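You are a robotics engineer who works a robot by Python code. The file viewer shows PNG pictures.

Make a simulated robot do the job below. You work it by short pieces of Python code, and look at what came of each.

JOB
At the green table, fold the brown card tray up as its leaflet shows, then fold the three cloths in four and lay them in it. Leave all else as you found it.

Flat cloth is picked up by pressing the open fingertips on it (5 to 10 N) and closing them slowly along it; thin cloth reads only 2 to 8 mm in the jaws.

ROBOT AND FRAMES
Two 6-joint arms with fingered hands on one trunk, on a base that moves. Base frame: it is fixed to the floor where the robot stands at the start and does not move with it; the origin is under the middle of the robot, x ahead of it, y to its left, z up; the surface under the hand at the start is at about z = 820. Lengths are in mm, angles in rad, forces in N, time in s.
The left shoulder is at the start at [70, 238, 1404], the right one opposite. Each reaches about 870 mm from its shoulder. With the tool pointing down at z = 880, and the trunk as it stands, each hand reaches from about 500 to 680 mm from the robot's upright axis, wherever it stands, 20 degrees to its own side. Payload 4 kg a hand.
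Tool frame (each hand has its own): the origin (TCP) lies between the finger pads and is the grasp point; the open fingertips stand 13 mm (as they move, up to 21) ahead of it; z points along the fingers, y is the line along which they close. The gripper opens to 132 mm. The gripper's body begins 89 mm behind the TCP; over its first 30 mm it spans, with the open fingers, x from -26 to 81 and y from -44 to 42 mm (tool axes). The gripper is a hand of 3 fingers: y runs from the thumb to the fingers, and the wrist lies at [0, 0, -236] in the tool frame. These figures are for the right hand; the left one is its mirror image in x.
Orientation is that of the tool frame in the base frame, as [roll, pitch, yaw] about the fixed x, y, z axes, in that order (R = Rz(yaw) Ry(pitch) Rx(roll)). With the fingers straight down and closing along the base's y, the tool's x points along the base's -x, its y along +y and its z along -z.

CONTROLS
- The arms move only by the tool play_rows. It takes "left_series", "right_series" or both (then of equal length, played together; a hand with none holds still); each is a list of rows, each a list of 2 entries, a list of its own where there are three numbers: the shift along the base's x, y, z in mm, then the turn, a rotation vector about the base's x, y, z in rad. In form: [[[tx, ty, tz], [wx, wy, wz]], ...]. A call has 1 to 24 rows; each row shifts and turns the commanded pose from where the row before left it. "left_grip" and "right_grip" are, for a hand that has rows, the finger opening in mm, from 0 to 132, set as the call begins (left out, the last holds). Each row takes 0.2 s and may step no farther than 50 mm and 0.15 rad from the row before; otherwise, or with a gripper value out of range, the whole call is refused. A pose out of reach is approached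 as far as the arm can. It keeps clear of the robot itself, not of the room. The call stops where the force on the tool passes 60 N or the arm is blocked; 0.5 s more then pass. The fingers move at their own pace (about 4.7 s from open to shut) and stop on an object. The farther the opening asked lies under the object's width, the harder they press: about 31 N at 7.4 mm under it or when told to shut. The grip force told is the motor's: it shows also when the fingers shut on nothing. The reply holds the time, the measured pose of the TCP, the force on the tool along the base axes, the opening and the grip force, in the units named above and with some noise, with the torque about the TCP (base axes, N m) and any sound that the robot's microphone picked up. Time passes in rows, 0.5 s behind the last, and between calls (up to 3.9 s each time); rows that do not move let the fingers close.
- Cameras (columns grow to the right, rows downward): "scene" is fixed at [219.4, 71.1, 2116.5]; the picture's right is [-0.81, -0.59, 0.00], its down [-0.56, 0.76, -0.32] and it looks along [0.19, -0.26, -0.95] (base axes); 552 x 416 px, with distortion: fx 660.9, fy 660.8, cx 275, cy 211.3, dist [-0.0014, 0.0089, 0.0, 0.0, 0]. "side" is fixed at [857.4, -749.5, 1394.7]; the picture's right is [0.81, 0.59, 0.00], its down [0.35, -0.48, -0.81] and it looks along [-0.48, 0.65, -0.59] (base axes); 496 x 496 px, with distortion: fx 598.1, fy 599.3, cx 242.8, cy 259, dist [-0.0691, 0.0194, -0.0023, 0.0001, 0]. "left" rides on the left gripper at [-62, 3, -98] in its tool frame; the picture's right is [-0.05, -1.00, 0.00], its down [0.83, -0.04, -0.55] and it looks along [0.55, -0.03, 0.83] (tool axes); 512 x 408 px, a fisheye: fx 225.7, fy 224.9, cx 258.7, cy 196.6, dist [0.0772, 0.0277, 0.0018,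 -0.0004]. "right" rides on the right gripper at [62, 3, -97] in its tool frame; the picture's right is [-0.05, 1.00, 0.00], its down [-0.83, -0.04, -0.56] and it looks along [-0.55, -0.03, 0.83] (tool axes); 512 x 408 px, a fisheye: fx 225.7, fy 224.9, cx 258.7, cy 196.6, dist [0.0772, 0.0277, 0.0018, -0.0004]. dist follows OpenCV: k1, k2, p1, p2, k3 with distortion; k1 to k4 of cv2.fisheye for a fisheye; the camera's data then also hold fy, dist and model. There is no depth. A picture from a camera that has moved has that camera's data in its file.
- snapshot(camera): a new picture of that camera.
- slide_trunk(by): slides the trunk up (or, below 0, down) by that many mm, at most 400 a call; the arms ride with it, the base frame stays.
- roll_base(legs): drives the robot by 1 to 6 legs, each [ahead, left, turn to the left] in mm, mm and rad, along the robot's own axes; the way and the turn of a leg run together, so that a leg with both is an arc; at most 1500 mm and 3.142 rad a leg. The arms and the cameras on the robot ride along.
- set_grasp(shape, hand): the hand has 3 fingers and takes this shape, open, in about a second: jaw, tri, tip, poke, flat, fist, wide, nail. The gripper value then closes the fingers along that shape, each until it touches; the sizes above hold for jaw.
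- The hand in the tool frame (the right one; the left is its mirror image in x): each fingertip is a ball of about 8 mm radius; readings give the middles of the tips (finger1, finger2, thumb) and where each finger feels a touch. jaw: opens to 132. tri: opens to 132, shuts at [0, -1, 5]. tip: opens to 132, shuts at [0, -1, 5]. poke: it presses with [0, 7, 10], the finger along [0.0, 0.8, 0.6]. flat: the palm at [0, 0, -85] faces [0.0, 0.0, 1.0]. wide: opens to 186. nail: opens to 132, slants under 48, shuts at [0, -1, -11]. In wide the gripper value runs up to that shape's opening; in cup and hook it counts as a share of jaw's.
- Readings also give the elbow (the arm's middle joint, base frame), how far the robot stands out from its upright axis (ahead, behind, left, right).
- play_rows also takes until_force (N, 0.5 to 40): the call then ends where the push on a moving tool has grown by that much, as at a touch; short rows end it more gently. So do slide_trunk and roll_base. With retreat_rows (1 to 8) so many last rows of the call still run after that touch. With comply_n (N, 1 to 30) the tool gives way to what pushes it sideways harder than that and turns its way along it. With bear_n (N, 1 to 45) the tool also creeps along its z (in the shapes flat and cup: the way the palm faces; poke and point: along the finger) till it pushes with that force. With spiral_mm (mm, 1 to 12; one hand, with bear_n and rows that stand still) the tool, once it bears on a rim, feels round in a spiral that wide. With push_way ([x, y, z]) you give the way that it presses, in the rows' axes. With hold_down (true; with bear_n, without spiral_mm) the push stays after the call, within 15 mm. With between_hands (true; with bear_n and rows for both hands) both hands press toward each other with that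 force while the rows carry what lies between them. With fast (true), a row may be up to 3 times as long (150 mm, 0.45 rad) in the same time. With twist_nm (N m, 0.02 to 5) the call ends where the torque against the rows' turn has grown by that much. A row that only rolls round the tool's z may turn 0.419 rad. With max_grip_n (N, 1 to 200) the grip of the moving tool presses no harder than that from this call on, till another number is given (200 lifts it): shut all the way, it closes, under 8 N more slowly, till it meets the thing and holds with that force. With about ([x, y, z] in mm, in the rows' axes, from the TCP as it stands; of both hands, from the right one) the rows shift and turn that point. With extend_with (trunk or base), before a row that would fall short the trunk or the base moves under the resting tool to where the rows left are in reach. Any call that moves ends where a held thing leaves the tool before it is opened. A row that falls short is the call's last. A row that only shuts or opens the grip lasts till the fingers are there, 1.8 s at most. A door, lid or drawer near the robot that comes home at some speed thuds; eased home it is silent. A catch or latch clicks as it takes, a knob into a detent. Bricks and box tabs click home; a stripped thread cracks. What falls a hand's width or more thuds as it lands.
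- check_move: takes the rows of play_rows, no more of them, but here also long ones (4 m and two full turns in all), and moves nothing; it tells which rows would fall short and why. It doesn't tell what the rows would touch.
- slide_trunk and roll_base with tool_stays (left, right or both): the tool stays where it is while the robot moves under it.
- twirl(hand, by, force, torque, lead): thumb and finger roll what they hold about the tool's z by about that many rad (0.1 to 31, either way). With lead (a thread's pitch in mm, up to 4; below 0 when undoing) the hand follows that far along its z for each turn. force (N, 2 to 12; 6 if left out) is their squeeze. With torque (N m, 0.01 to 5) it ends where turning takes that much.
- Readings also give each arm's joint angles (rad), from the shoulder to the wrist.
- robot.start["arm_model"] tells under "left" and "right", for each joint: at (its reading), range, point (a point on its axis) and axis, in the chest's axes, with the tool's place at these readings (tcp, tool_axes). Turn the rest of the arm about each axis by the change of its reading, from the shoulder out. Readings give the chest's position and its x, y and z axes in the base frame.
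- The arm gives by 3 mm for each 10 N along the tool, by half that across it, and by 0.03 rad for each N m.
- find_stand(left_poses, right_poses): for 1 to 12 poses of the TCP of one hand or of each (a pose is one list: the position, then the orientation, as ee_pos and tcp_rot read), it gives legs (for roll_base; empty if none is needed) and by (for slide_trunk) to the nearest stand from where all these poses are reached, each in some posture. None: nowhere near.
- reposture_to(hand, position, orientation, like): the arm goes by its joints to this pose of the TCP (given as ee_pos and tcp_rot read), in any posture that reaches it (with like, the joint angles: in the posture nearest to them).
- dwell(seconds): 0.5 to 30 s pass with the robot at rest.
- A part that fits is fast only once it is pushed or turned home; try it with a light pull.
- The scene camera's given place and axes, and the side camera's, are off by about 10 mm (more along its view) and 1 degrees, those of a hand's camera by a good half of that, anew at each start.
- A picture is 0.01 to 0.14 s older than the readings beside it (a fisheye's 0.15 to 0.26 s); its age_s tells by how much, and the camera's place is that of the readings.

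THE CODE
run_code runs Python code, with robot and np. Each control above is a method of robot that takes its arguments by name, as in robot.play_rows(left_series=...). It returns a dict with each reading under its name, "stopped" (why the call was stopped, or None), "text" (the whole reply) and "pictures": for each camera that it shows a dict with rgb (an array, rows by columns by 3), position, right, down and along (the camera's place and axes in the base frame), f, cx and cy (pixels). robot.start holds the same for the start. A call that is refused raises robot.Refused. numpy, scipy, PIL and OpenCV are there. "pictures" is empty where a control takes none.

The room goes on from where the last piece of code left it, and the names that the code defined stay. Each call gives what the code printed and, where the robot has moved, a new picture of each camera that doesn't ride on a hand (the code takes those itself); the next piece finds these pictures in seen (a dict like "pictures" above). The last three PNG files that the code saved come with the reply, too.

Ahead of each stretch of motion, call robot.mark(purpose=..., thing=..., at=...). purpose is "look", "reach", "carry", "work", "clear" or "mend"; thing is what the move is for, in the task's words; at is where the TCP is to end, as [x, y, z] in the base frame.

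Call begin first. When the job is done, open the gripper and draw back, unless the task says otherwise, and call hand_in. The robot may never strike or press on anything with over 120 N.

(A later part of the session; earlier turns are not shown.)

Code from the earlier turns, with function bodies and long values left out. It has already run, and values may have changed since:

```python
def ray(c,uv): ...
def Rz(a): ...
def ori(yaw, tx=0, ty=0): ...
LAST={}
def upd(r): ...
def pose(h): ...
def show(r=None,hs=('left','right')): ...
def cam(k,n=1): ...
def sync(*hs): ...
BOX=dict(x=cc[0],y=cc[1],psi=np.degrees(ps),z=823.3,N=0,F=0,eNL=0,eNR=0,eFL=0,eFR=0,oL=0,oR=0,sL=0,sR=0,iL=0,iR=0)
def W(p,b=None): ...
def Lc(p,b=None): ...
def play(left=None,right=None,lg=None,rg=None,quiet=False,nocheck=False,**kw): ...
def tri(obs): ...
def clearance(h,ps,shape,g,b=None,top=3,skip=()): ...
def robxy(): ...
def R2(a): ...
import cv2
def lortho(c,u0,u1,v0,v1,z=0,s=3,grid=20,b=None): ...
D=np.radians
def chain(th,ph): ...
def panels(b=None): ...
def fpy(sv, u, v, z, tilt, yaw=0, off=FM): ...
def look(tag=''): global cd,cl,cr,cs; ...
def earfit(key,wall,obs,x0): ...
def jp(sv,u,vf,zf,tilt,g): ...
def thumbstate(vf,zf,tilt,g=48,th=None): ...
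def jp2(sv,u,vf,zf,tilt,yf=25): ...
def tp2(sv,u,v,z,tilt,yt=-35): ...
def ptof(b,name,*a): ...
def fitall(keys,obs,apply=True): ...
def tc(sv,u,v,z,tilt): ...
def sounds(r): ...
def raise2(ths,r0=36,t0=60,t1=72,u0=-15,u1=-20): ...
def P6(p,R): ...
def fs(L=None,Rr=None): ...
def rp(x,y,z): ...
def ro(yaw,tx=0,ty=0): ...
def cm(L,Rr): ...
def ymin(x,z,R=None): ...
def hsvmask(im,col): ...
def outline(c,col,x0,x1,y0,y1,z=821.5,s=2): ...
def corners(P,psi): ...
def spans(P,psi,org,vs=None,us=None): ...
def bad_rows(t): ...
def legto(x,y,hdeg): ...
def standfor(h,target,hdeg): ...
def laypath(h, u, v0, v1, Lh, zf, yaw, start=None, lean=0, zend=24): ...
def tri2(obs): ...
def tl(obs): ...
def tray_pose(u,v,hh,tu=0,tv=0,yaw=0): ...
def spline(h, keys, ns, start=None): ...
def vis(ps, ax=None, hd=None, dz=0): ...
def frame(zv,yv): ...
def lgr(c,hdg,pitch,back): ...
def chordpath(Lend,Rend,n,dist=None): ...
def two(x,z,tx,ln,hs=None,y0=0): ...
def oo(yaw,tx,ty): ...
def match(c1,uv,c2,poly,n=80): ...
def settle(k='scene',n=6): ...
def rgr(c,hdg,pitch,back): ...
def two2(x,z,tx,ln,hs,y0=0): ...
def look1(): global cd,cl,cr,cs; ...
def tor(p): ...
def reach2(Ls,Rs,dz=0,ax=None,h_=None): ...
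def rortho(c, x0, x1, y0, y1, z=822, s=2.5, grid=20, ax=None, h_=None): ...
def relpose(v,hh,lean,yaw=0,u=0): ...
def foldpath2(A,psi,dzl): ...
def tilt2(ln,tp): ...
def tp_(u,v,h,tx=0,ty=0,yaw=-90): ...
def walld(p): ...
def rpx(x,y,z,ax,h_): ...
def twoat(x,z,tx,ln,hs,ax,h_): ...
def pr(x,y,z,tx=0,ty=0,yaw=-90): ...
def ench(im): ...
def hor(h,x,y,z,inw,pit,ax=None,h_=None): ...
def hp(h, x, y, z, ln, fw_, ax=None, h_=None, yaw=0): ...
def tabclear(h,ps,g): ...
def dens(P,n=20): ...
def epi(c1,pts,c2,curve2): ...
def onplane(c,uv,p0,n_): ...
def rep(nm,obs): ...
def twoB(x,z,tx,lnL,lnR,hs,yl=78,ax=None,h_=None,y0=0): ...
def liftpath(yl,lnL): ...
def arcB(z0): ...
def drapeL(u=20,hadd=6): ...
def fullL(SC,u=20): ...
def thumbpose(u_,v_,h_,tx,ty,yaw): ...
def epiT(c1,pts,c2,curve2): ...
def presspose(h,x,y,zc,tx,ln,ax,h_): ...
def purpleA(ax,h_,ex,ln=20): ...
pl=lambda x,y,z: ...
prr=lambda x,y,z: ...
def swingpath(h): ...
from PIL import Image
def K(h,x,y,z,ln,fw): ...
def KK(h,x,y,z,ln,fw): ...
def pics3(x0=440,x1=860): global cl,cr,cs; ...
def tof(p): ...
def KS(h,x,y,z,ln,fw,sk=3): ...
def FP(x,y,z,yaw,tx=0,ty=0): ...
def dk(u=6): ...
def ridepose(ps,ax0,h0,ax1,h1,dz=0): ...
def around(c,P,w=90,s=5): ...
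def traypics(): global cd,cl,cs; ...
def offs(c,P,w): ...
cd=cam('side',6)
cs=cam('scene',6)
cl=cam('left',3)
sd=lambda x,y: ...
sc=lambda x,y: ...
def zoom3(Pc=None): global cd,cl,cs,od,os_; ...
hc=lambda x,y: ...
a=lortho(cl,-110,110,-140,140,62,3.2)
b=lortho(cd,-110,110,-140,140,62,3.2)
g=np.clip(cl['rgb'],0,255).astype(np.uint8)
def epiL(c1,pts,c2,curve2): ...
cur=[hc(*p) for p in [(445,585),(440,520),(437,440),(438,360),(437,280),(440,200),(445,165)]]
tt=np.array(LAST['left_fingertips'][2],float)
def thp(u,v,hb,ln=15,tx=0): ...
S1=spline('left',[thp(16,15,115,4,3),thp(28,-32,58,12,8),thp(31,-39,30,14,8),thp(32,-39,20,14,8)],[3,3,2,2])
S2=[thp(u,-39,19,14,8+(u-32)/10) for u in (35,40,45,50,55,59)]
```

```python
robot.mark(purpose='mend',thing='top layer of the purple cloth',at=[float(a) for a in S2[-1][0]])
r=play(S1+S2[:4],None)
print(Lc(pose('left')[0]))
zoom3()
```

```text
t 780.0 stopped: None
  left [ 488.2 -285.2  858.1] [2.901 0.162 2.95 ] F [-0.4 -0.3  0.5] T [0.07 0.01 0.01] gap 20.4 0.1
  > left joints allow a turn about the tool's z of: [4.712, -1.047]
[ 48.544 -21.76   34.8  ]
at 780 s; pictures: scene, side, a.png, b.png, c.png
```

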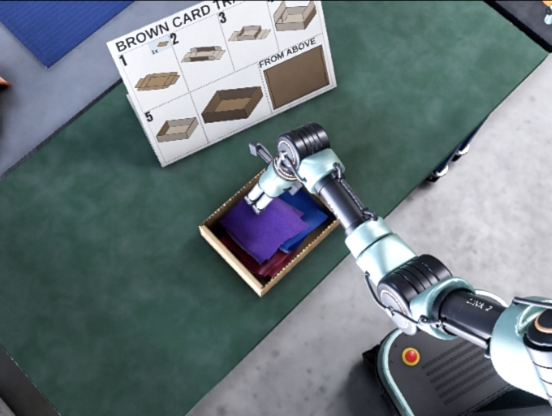

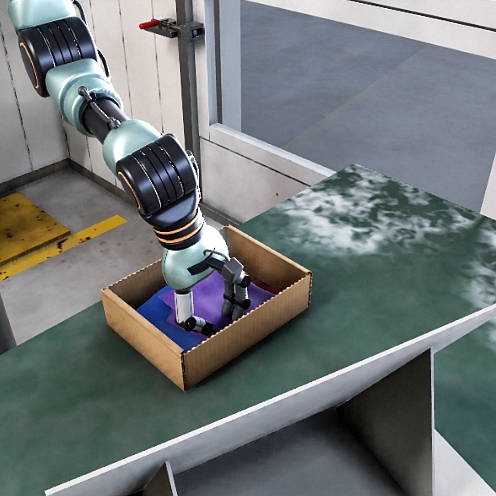

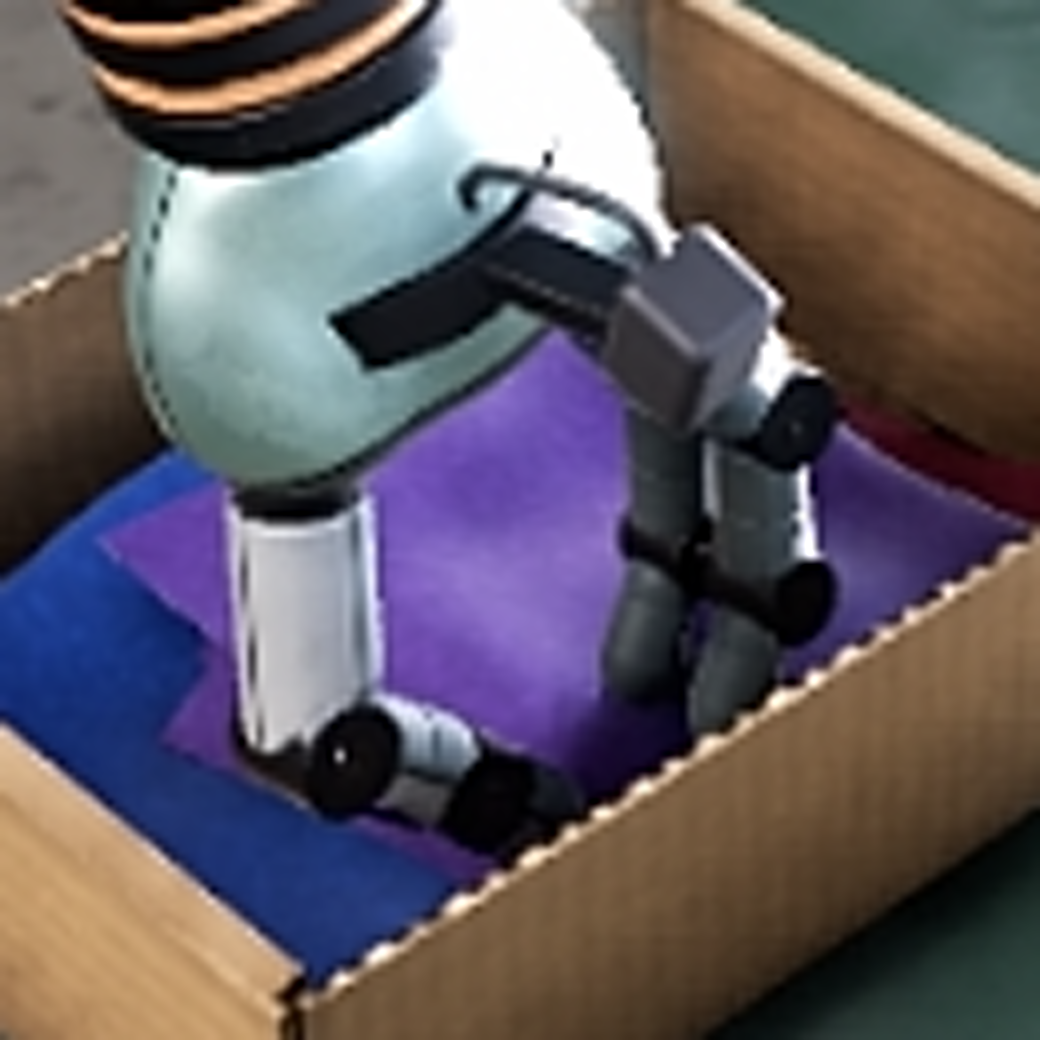

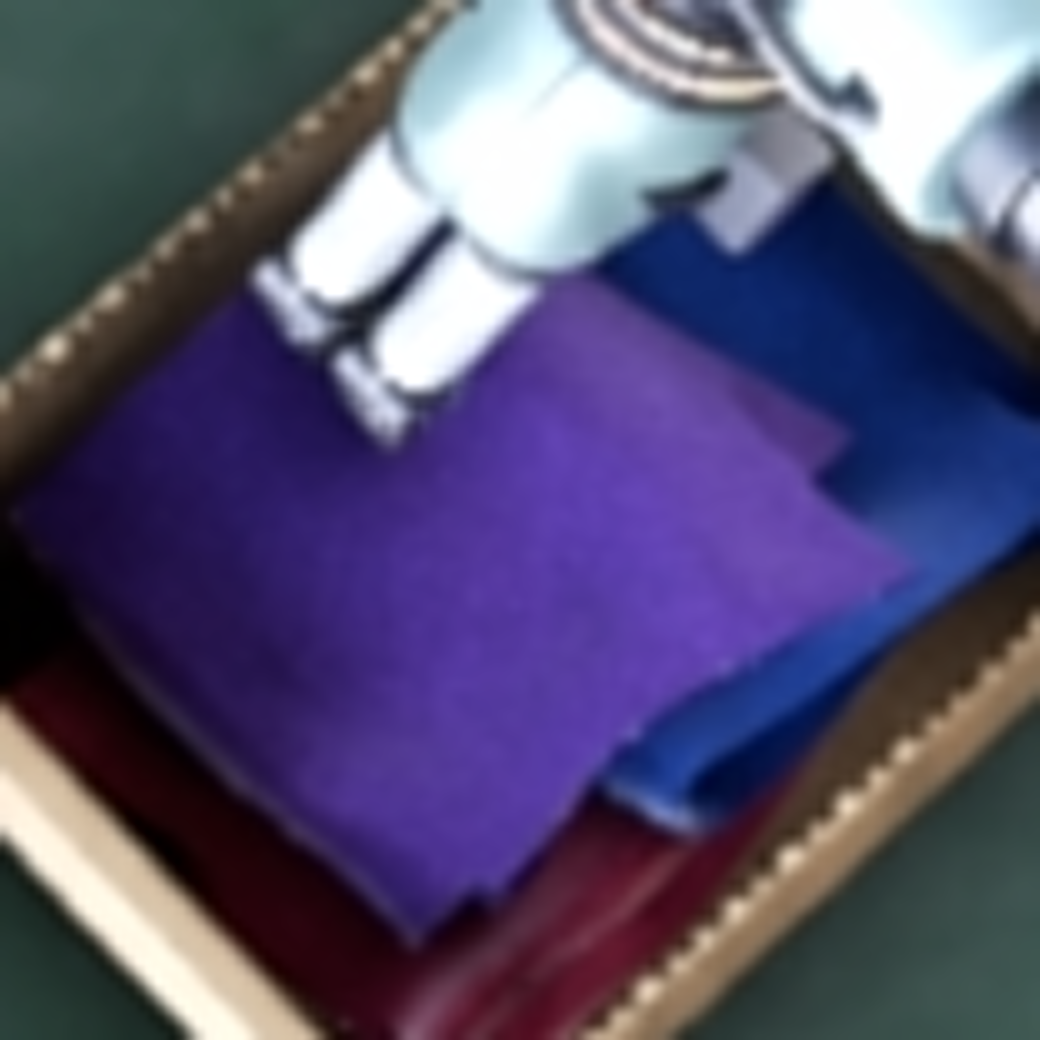

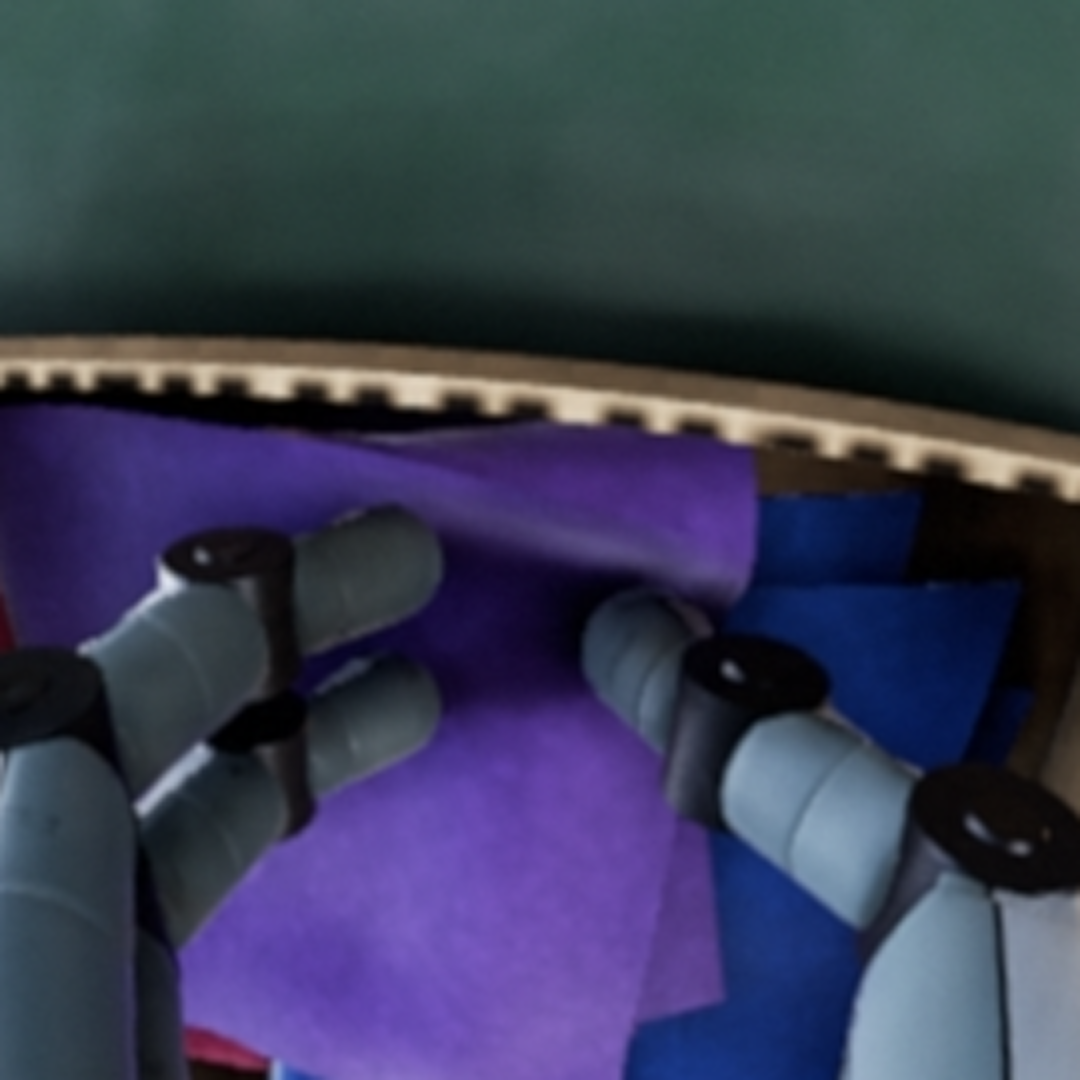

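```python
for nm,o in [('top near corner',[(cd,sd(96,540)),(cs,sc(916,570))]),('under near corner',[(cd,sd(160,740)),(cs,sc(852,432)),(cl,hc(725,1000))])]:
    t=tri2(o); print(nm,Lc(t[0]).round(0),t[1])
```

```text
top near corner [-59. -47.  28.] [array([0.8, 0. ]), array([ 0.6, -0.1])]
under near corner [-25. -62.  10.] [array([0.1, 0.5]), array([-0.1, -0. ]), array([-0.4,  0.9])]
at 780 s; pictures: none, as the robot has not moved
```

```python
S3=[thp(u,-39,hb,14,tx) for u,hb,tx in ((54,20,10.5),(58,20.5,11.5),(61,21,12),(61.5,24,12),(61.5,32,12),(60,48,11),(56,75,9),(50,105,7))]
print(bad_rows(cm(S3,None)),[clearance('left',p,'jaw',20,None,1)[0][0] for p in S3])
r=play(S3,None)
print(Lc(pose('left')[0]))
zoom3()
```

```text
{'left': ([], ''), 'right': ([], '')} [16.1, 12.2, 9.3, 9.0, 9.4, 11.9, 30.4, 56.4]
t 782.1 stopped: None
  left [ 488.8 -285.1  944.2] [2.899 0.117 2.95 ] F [ 0.1 -0.4 -0.1] T [0.08 0.04 0.01] gap 20.4 0.0
  > left joints allow a turn about the tool's z of: [4.712, -1.222]
[ 49.117 -21.557 120.9  ]
at 782 s; pictures: scene, side, a.png, b.png, c.png
```

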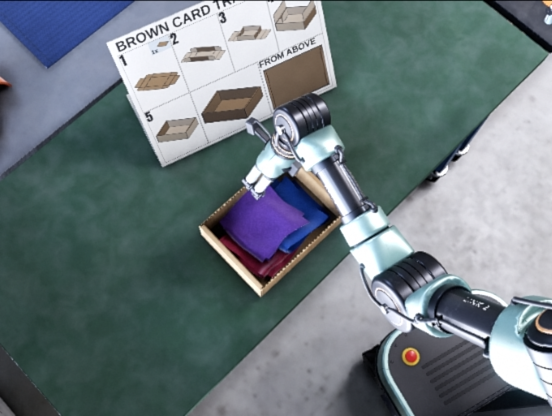

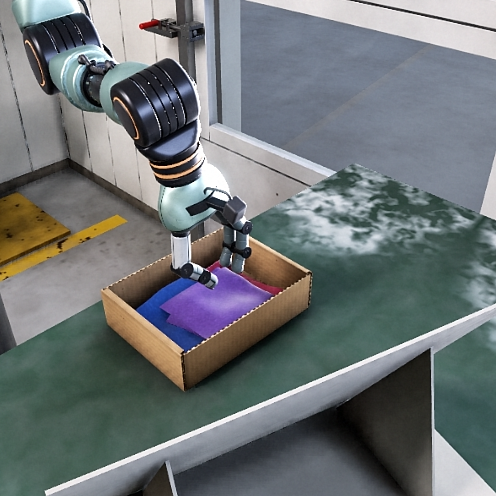

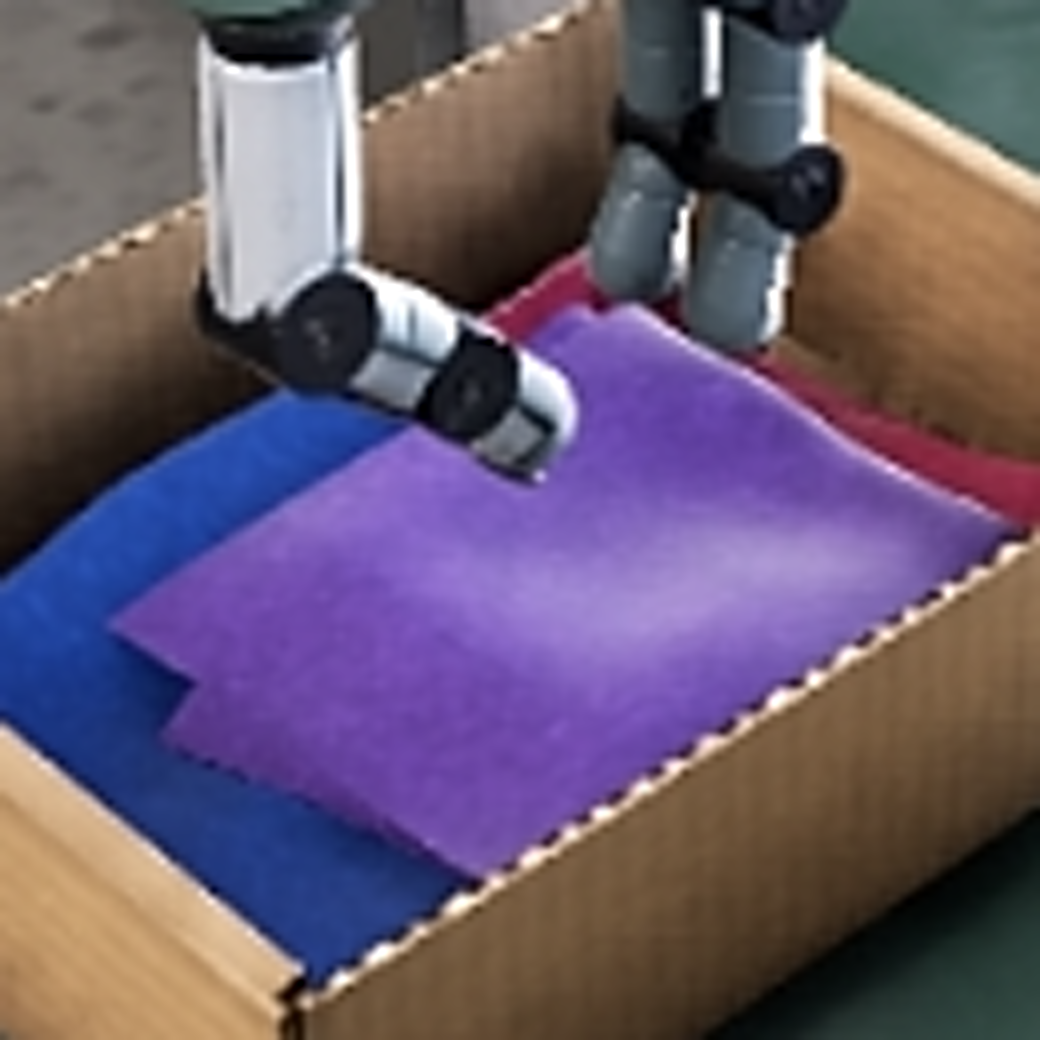

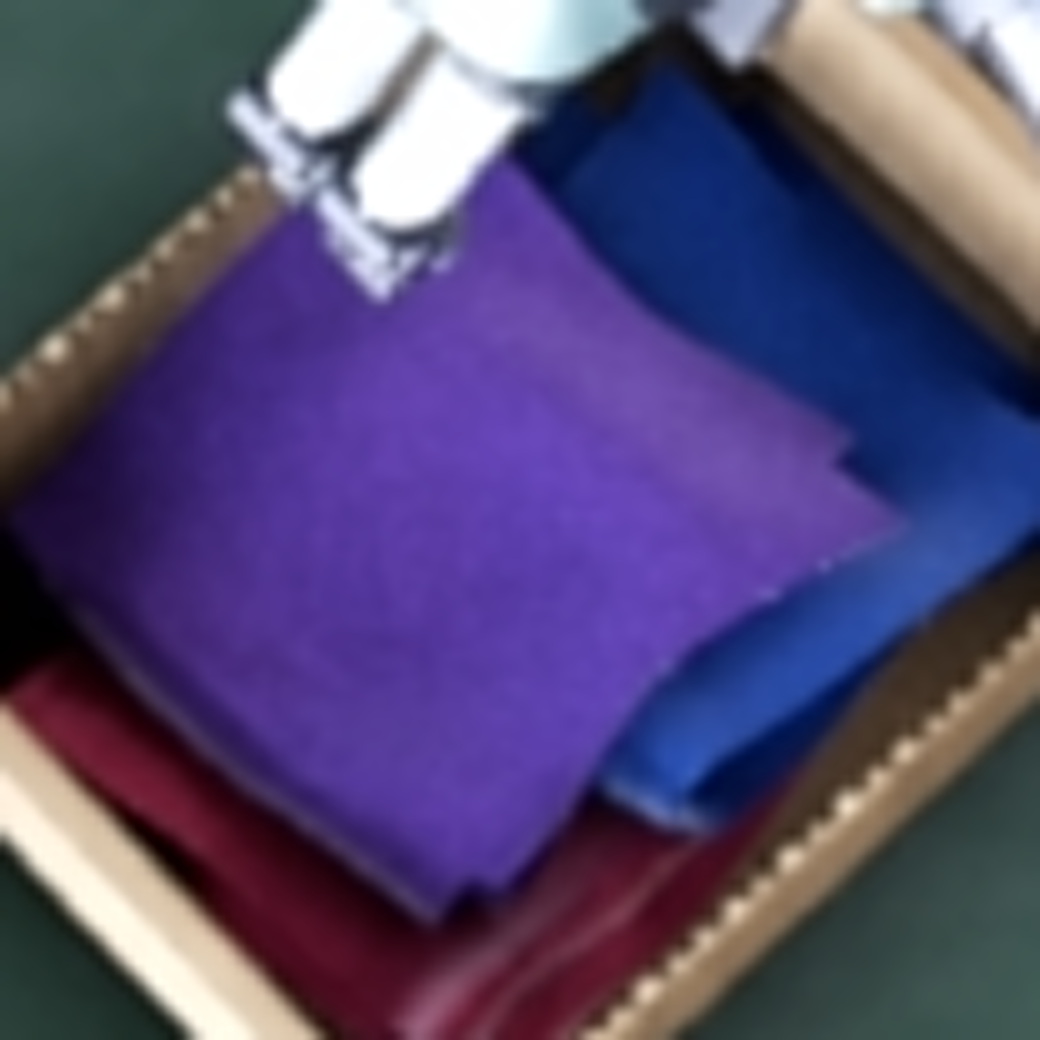

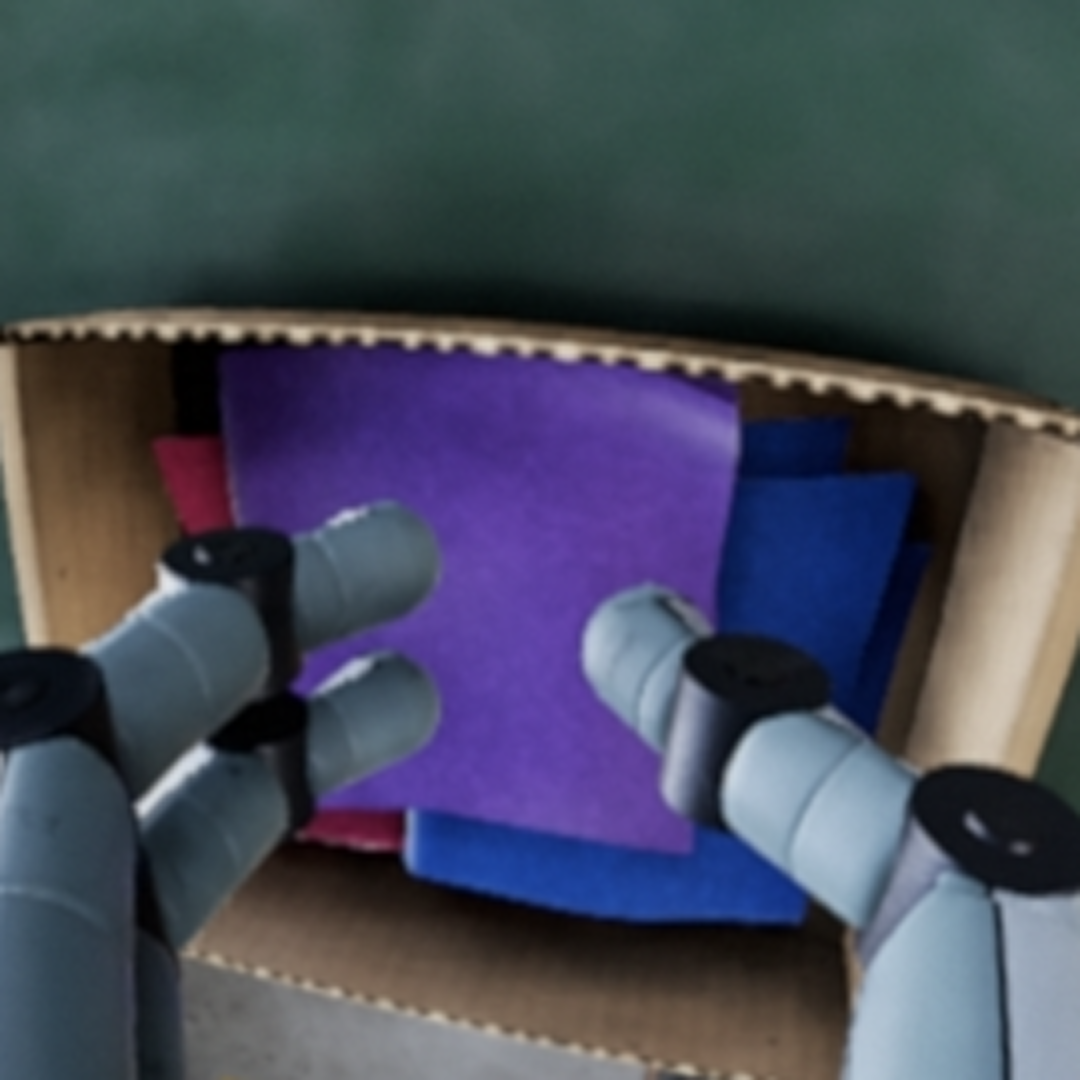

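```python
for nm,o in [('top near corner',[(cd,sd(105,625)),(cs,sc(908,522)),(cl,hc(693,852))]),('under near corner',[(cd,sd(160,740)),(cs,sc(853,436))]),('fold near end',[(cd,sd(620,305)),(cs,sc(430,925))])]:
    t=tri2(o); print(nm,Lc(t[0]).round(0),t[1])
a=lortho(cs,-110,110,-140,140,22,3.2); b=lortho(cd,-110,110,-140,140,62,3.2)
Image.fromarray(np.hstack([a,b])).save('a.png')
Image.fromarray(around(cd,W([0,0,30]),125,4.4)).save('b.png')
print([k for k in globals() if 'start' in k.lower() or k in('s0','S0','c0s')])
st0=robot.start['pictures']; print(st0.keys())
Image.fromarray(np.hstack([st0['scene']['rgb'],cs['rgb']]).astype(np.uint8)).resize((1656,624),Image.LANCZOS).save('c.png')
```

```text
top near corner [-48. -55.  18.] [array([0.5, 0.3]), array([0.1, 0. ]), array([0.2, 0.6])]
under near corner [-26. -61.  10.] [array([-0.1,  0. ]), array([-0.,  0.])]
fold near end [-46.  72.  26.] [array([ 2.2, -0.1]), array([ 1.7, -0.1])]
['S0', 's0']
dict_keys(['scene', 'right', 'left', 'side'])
at 782 s; pictures: a.png, b.png, c.png
```

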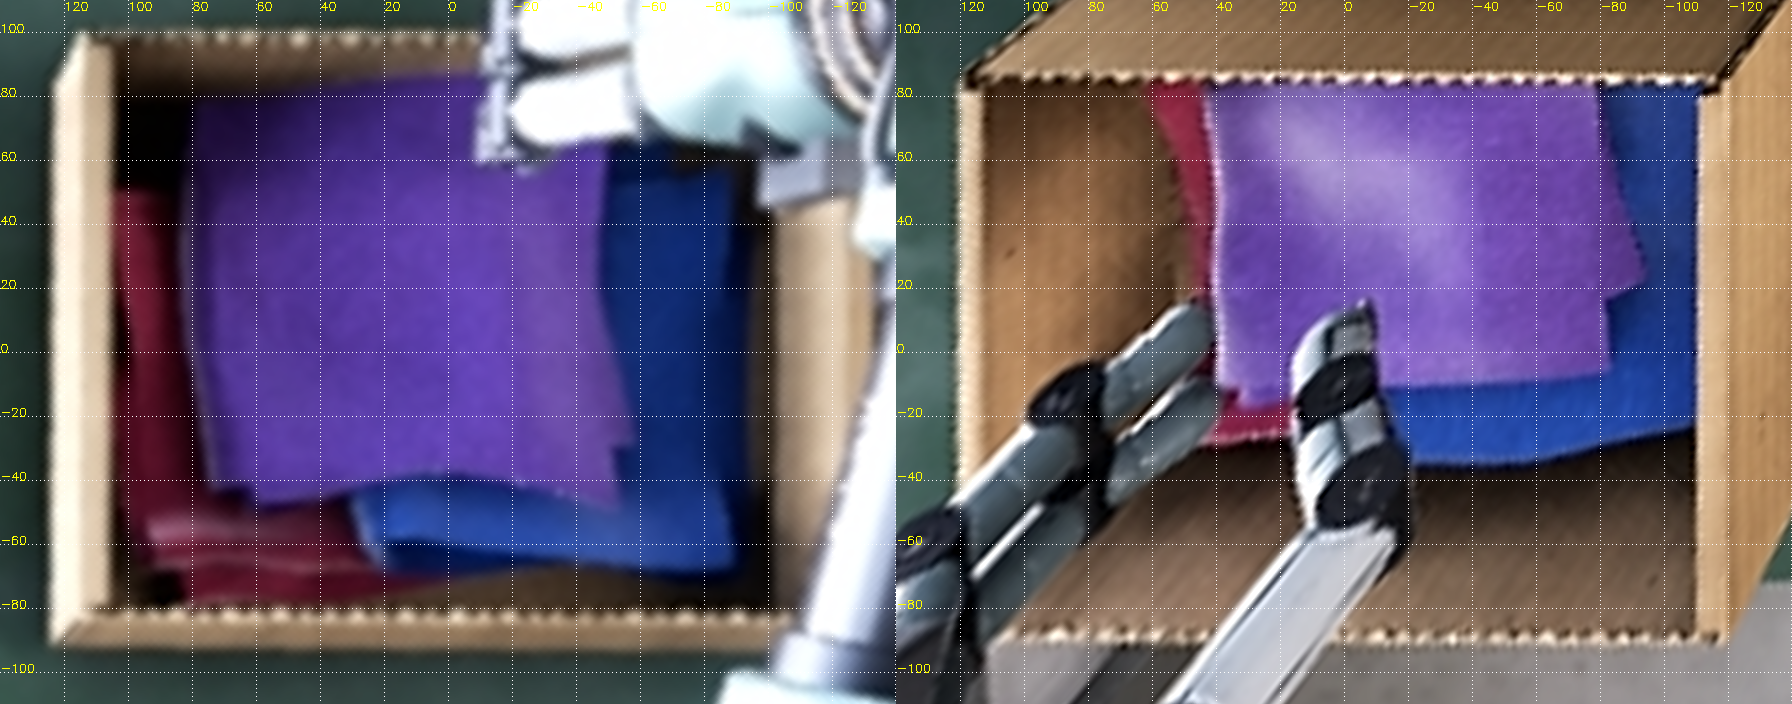

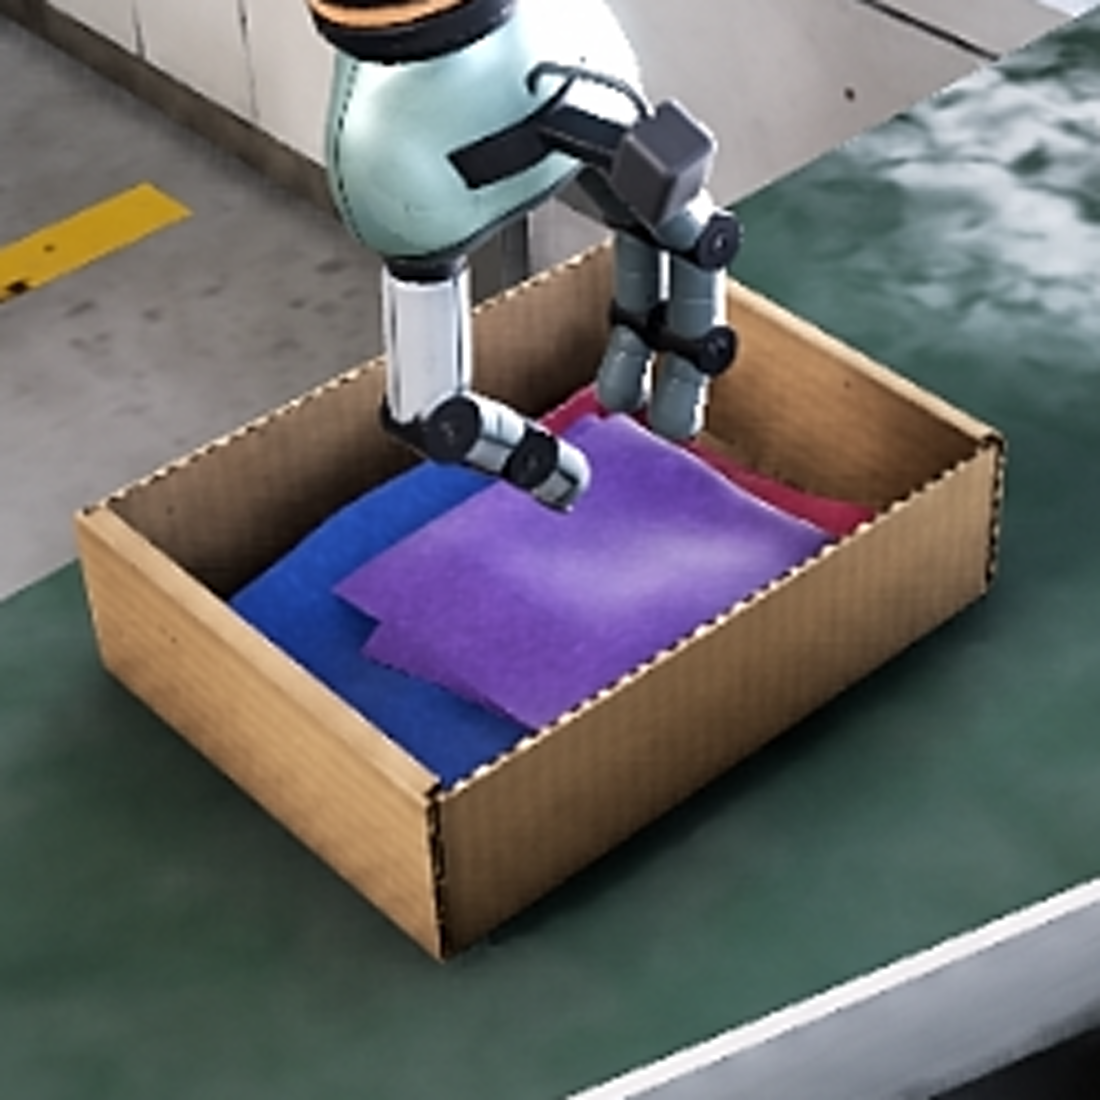

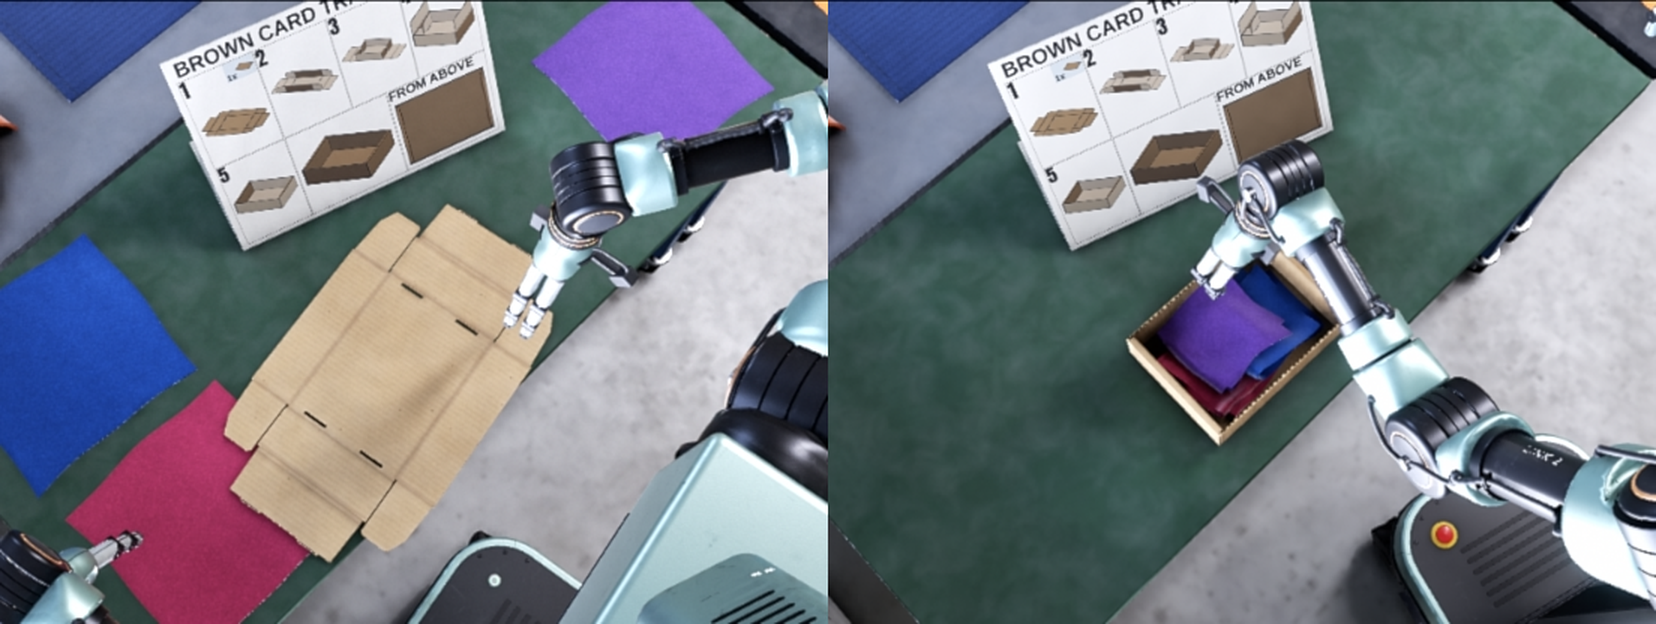

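```python
best=None
for keys in ([tp_(10,-15,185,14,8,0),tp_(-60,10,225,24,2,0),tp_(-135,40,245,34,0,0)],[tp_(10,-10,185,14,8,0),tp_(-50,40,225,24,0,0),tp_(-120,110,245,30,-4,0)]):
    Lb=spline('left',keys,[3,3,3]); b=bad_rows(cm(Lb,None)); print(b,tor(Lb[-1][0]))
    if not b['left'][0] and best is None: best=Lb
if best:
    robot.mark(purpose='clear',thing='tray with the three cloths',at=[float(a) for a in best[-1][0]])
    r=play(best,None,lg=70)
    cs=cam('scene',5); cd=cam('side',5); cl=cam('left',3)
    Image.fromarray(np.hstack([around(cd,W([0,0,30]),120,3.5),around(cs,W([0,0,30]),84,5)])).save('a.png')
    Image.fromarray(cl['rgb'].astype(np.uint8)).resize((1024,816),Image.LANCZOS).save('b.png')
```

```text
{'left': ([9], 'joint 3, 6 at its end (1 is at the shoulder)'), 'right': ([], '')} [ 369.4  366.6 1068.3]
{'left': ([7, 8, 9], "the arm can't take that pose from this posture"), 'right': ([], '')} [ 365.7  438.1 1068.3]
at 782 s; pictures: scene, side
```

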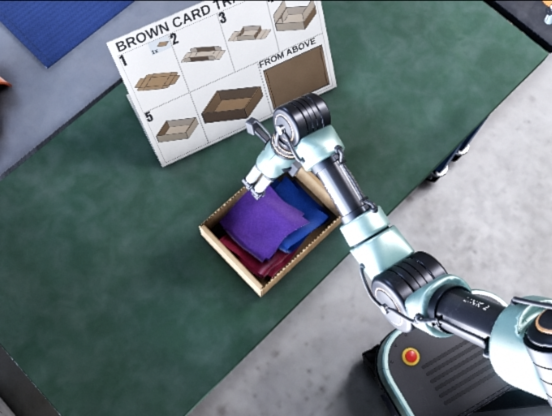

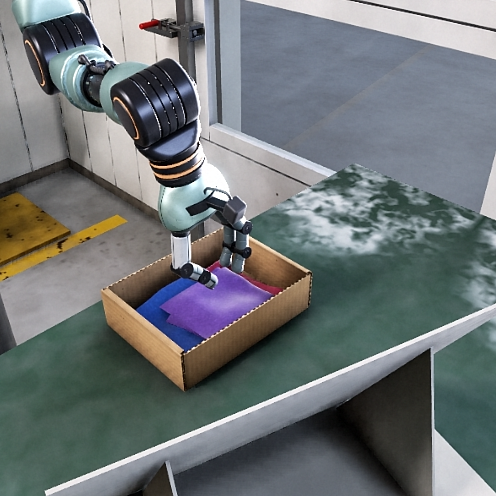

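```python
Lb=spline('left',[tp_(20,-16,175,13,9,0),tp_(-35,-5,215,20,4,0)],[3,3]); b=bad_rows(cm(Lb,None)); print(b)
if not b['left'][0]:
    end=Lb[-1][0]+np.r_[R2(robxy()[1])@np.array([-190,0]),0]
    robot.mark(purpose='clear',thing='tray with the three cloths',at=[float(a) for a in end])
    r=play(Lb,None,lg=65)
    cl0=cam('left',3)
    r=upd(robot.roll_base(legs=[[-190,0,0]])); sync(); show(r)
    cs=cam('scene',5); cd=cam('side',5)
    Image.fromarray(np.hstack([around(cd,W([0,0,30]),120,3.5),around(cs,W([0,0,30]),84,5)])).save('a.png')
    Image.fromarray(cl0['rgb'].astype(np.uint8)).resize((1024,816),Image.LANCZOS).save('b.png')
```

```text
{'left': ([], ''), 'right': ([], '')}
t 784.0 stopped: None
  left [ 409.1 -254.5 1038.3] [3.074 0.344 2.958] F [ 0.  -0.2  0. ] T [0.03 0.02 0.01] gap 64.4 0.1
  > left joints allow a turn about the tool's z of: [4.887, -1.047]
t 786.1 stopped: None
  left [ 235.1 -173.9 1038.9] [3.074 0.346 2.957] F [-0.4  0.   0.2] T [ 0.01 -0.03  0.  ] gap 64.4 0.1
  right [  21.7 -731.9 1076. ] [ 2.703 -0.059  1.164] F [-0.1 -0.3 -0.1] T [ 0.06 -0.01  0.02] gap 32.8 0.0
at 786 s; pictures: scene, side, a.png, b.png
```

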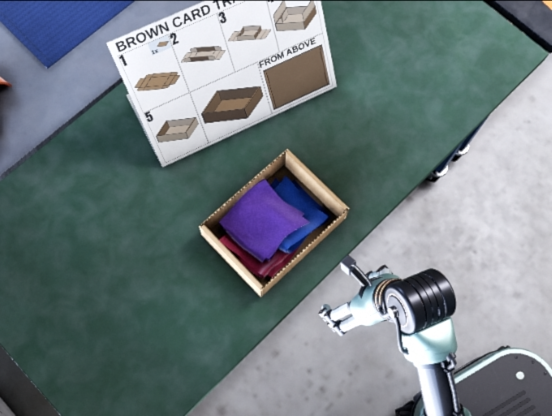

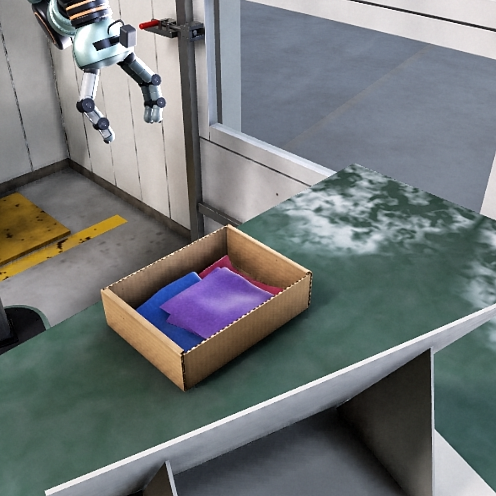

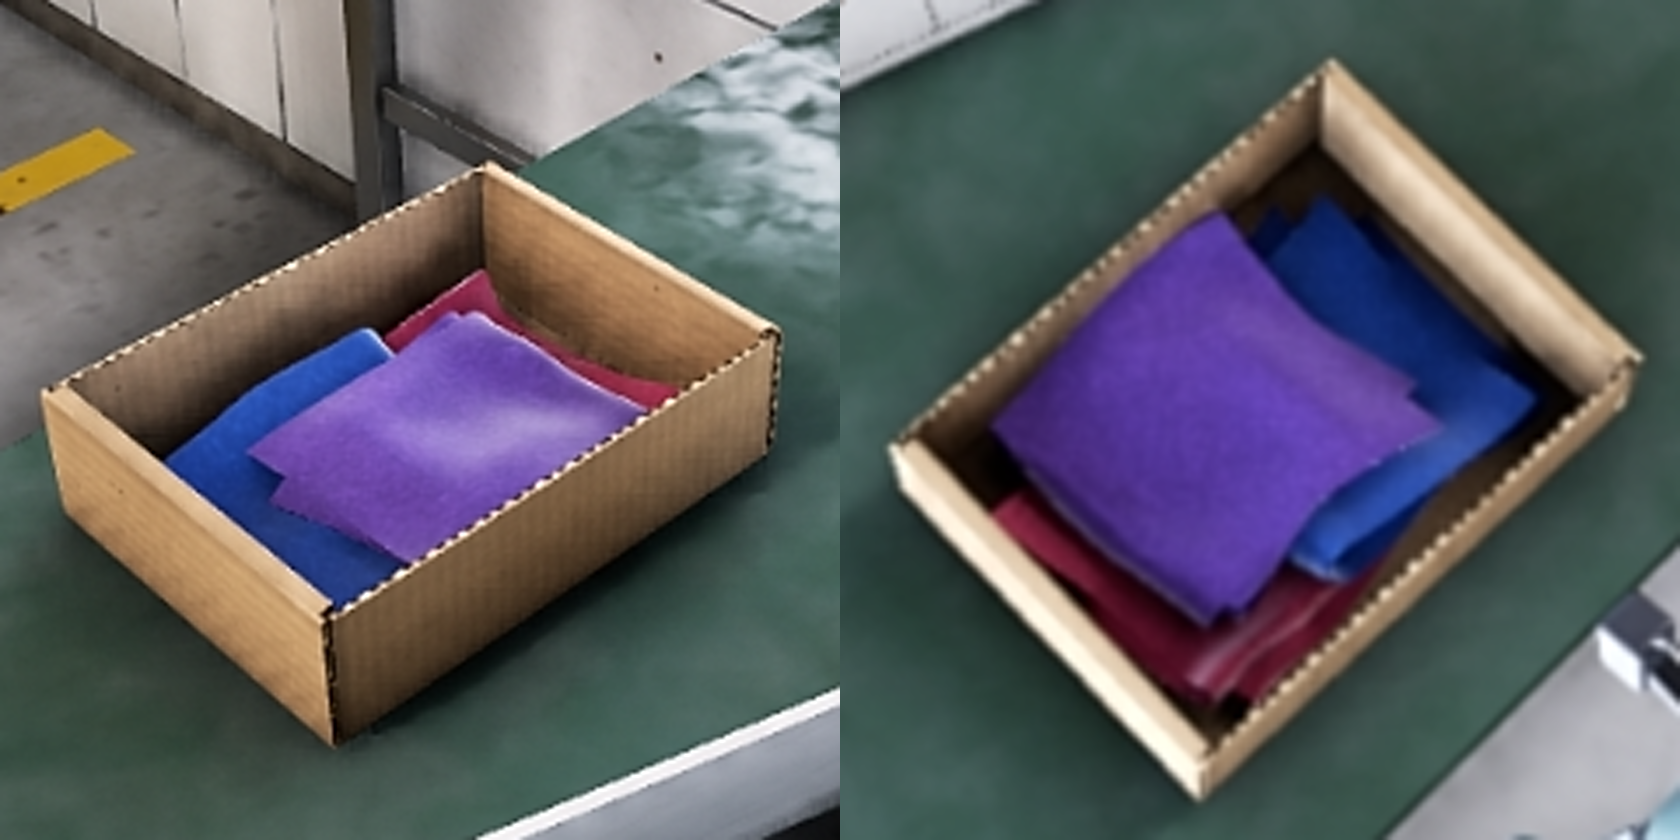

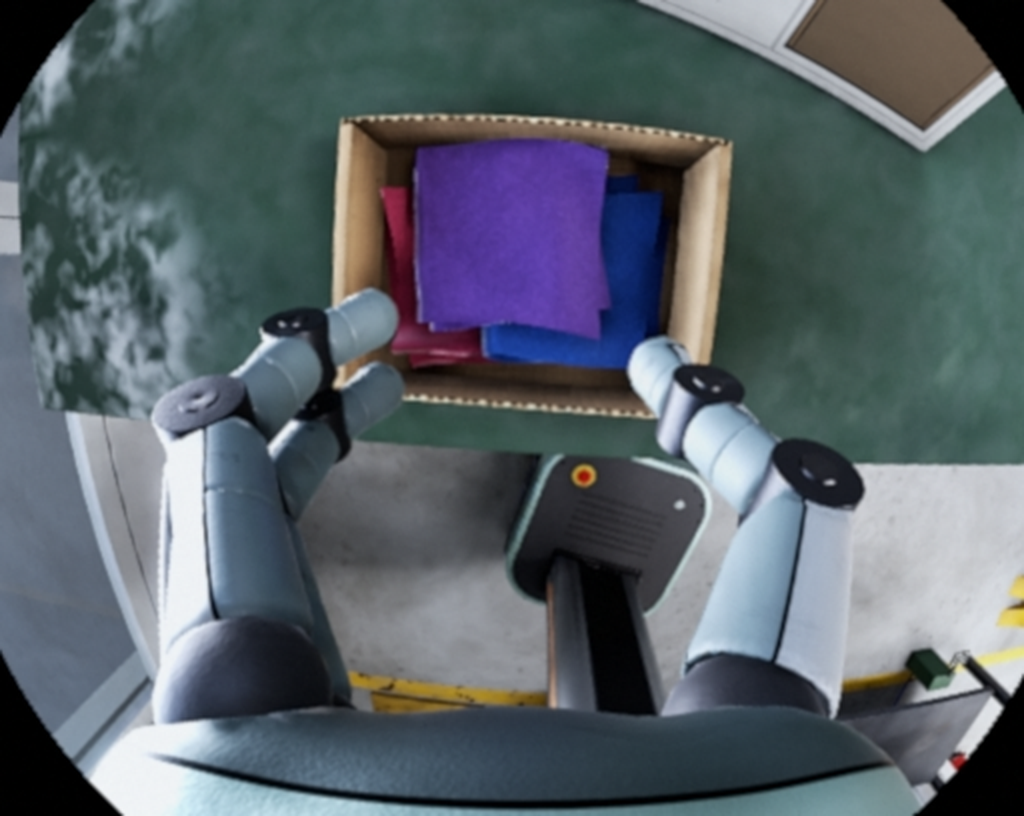

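Request:
hand_in()

```text
Handed in.
```

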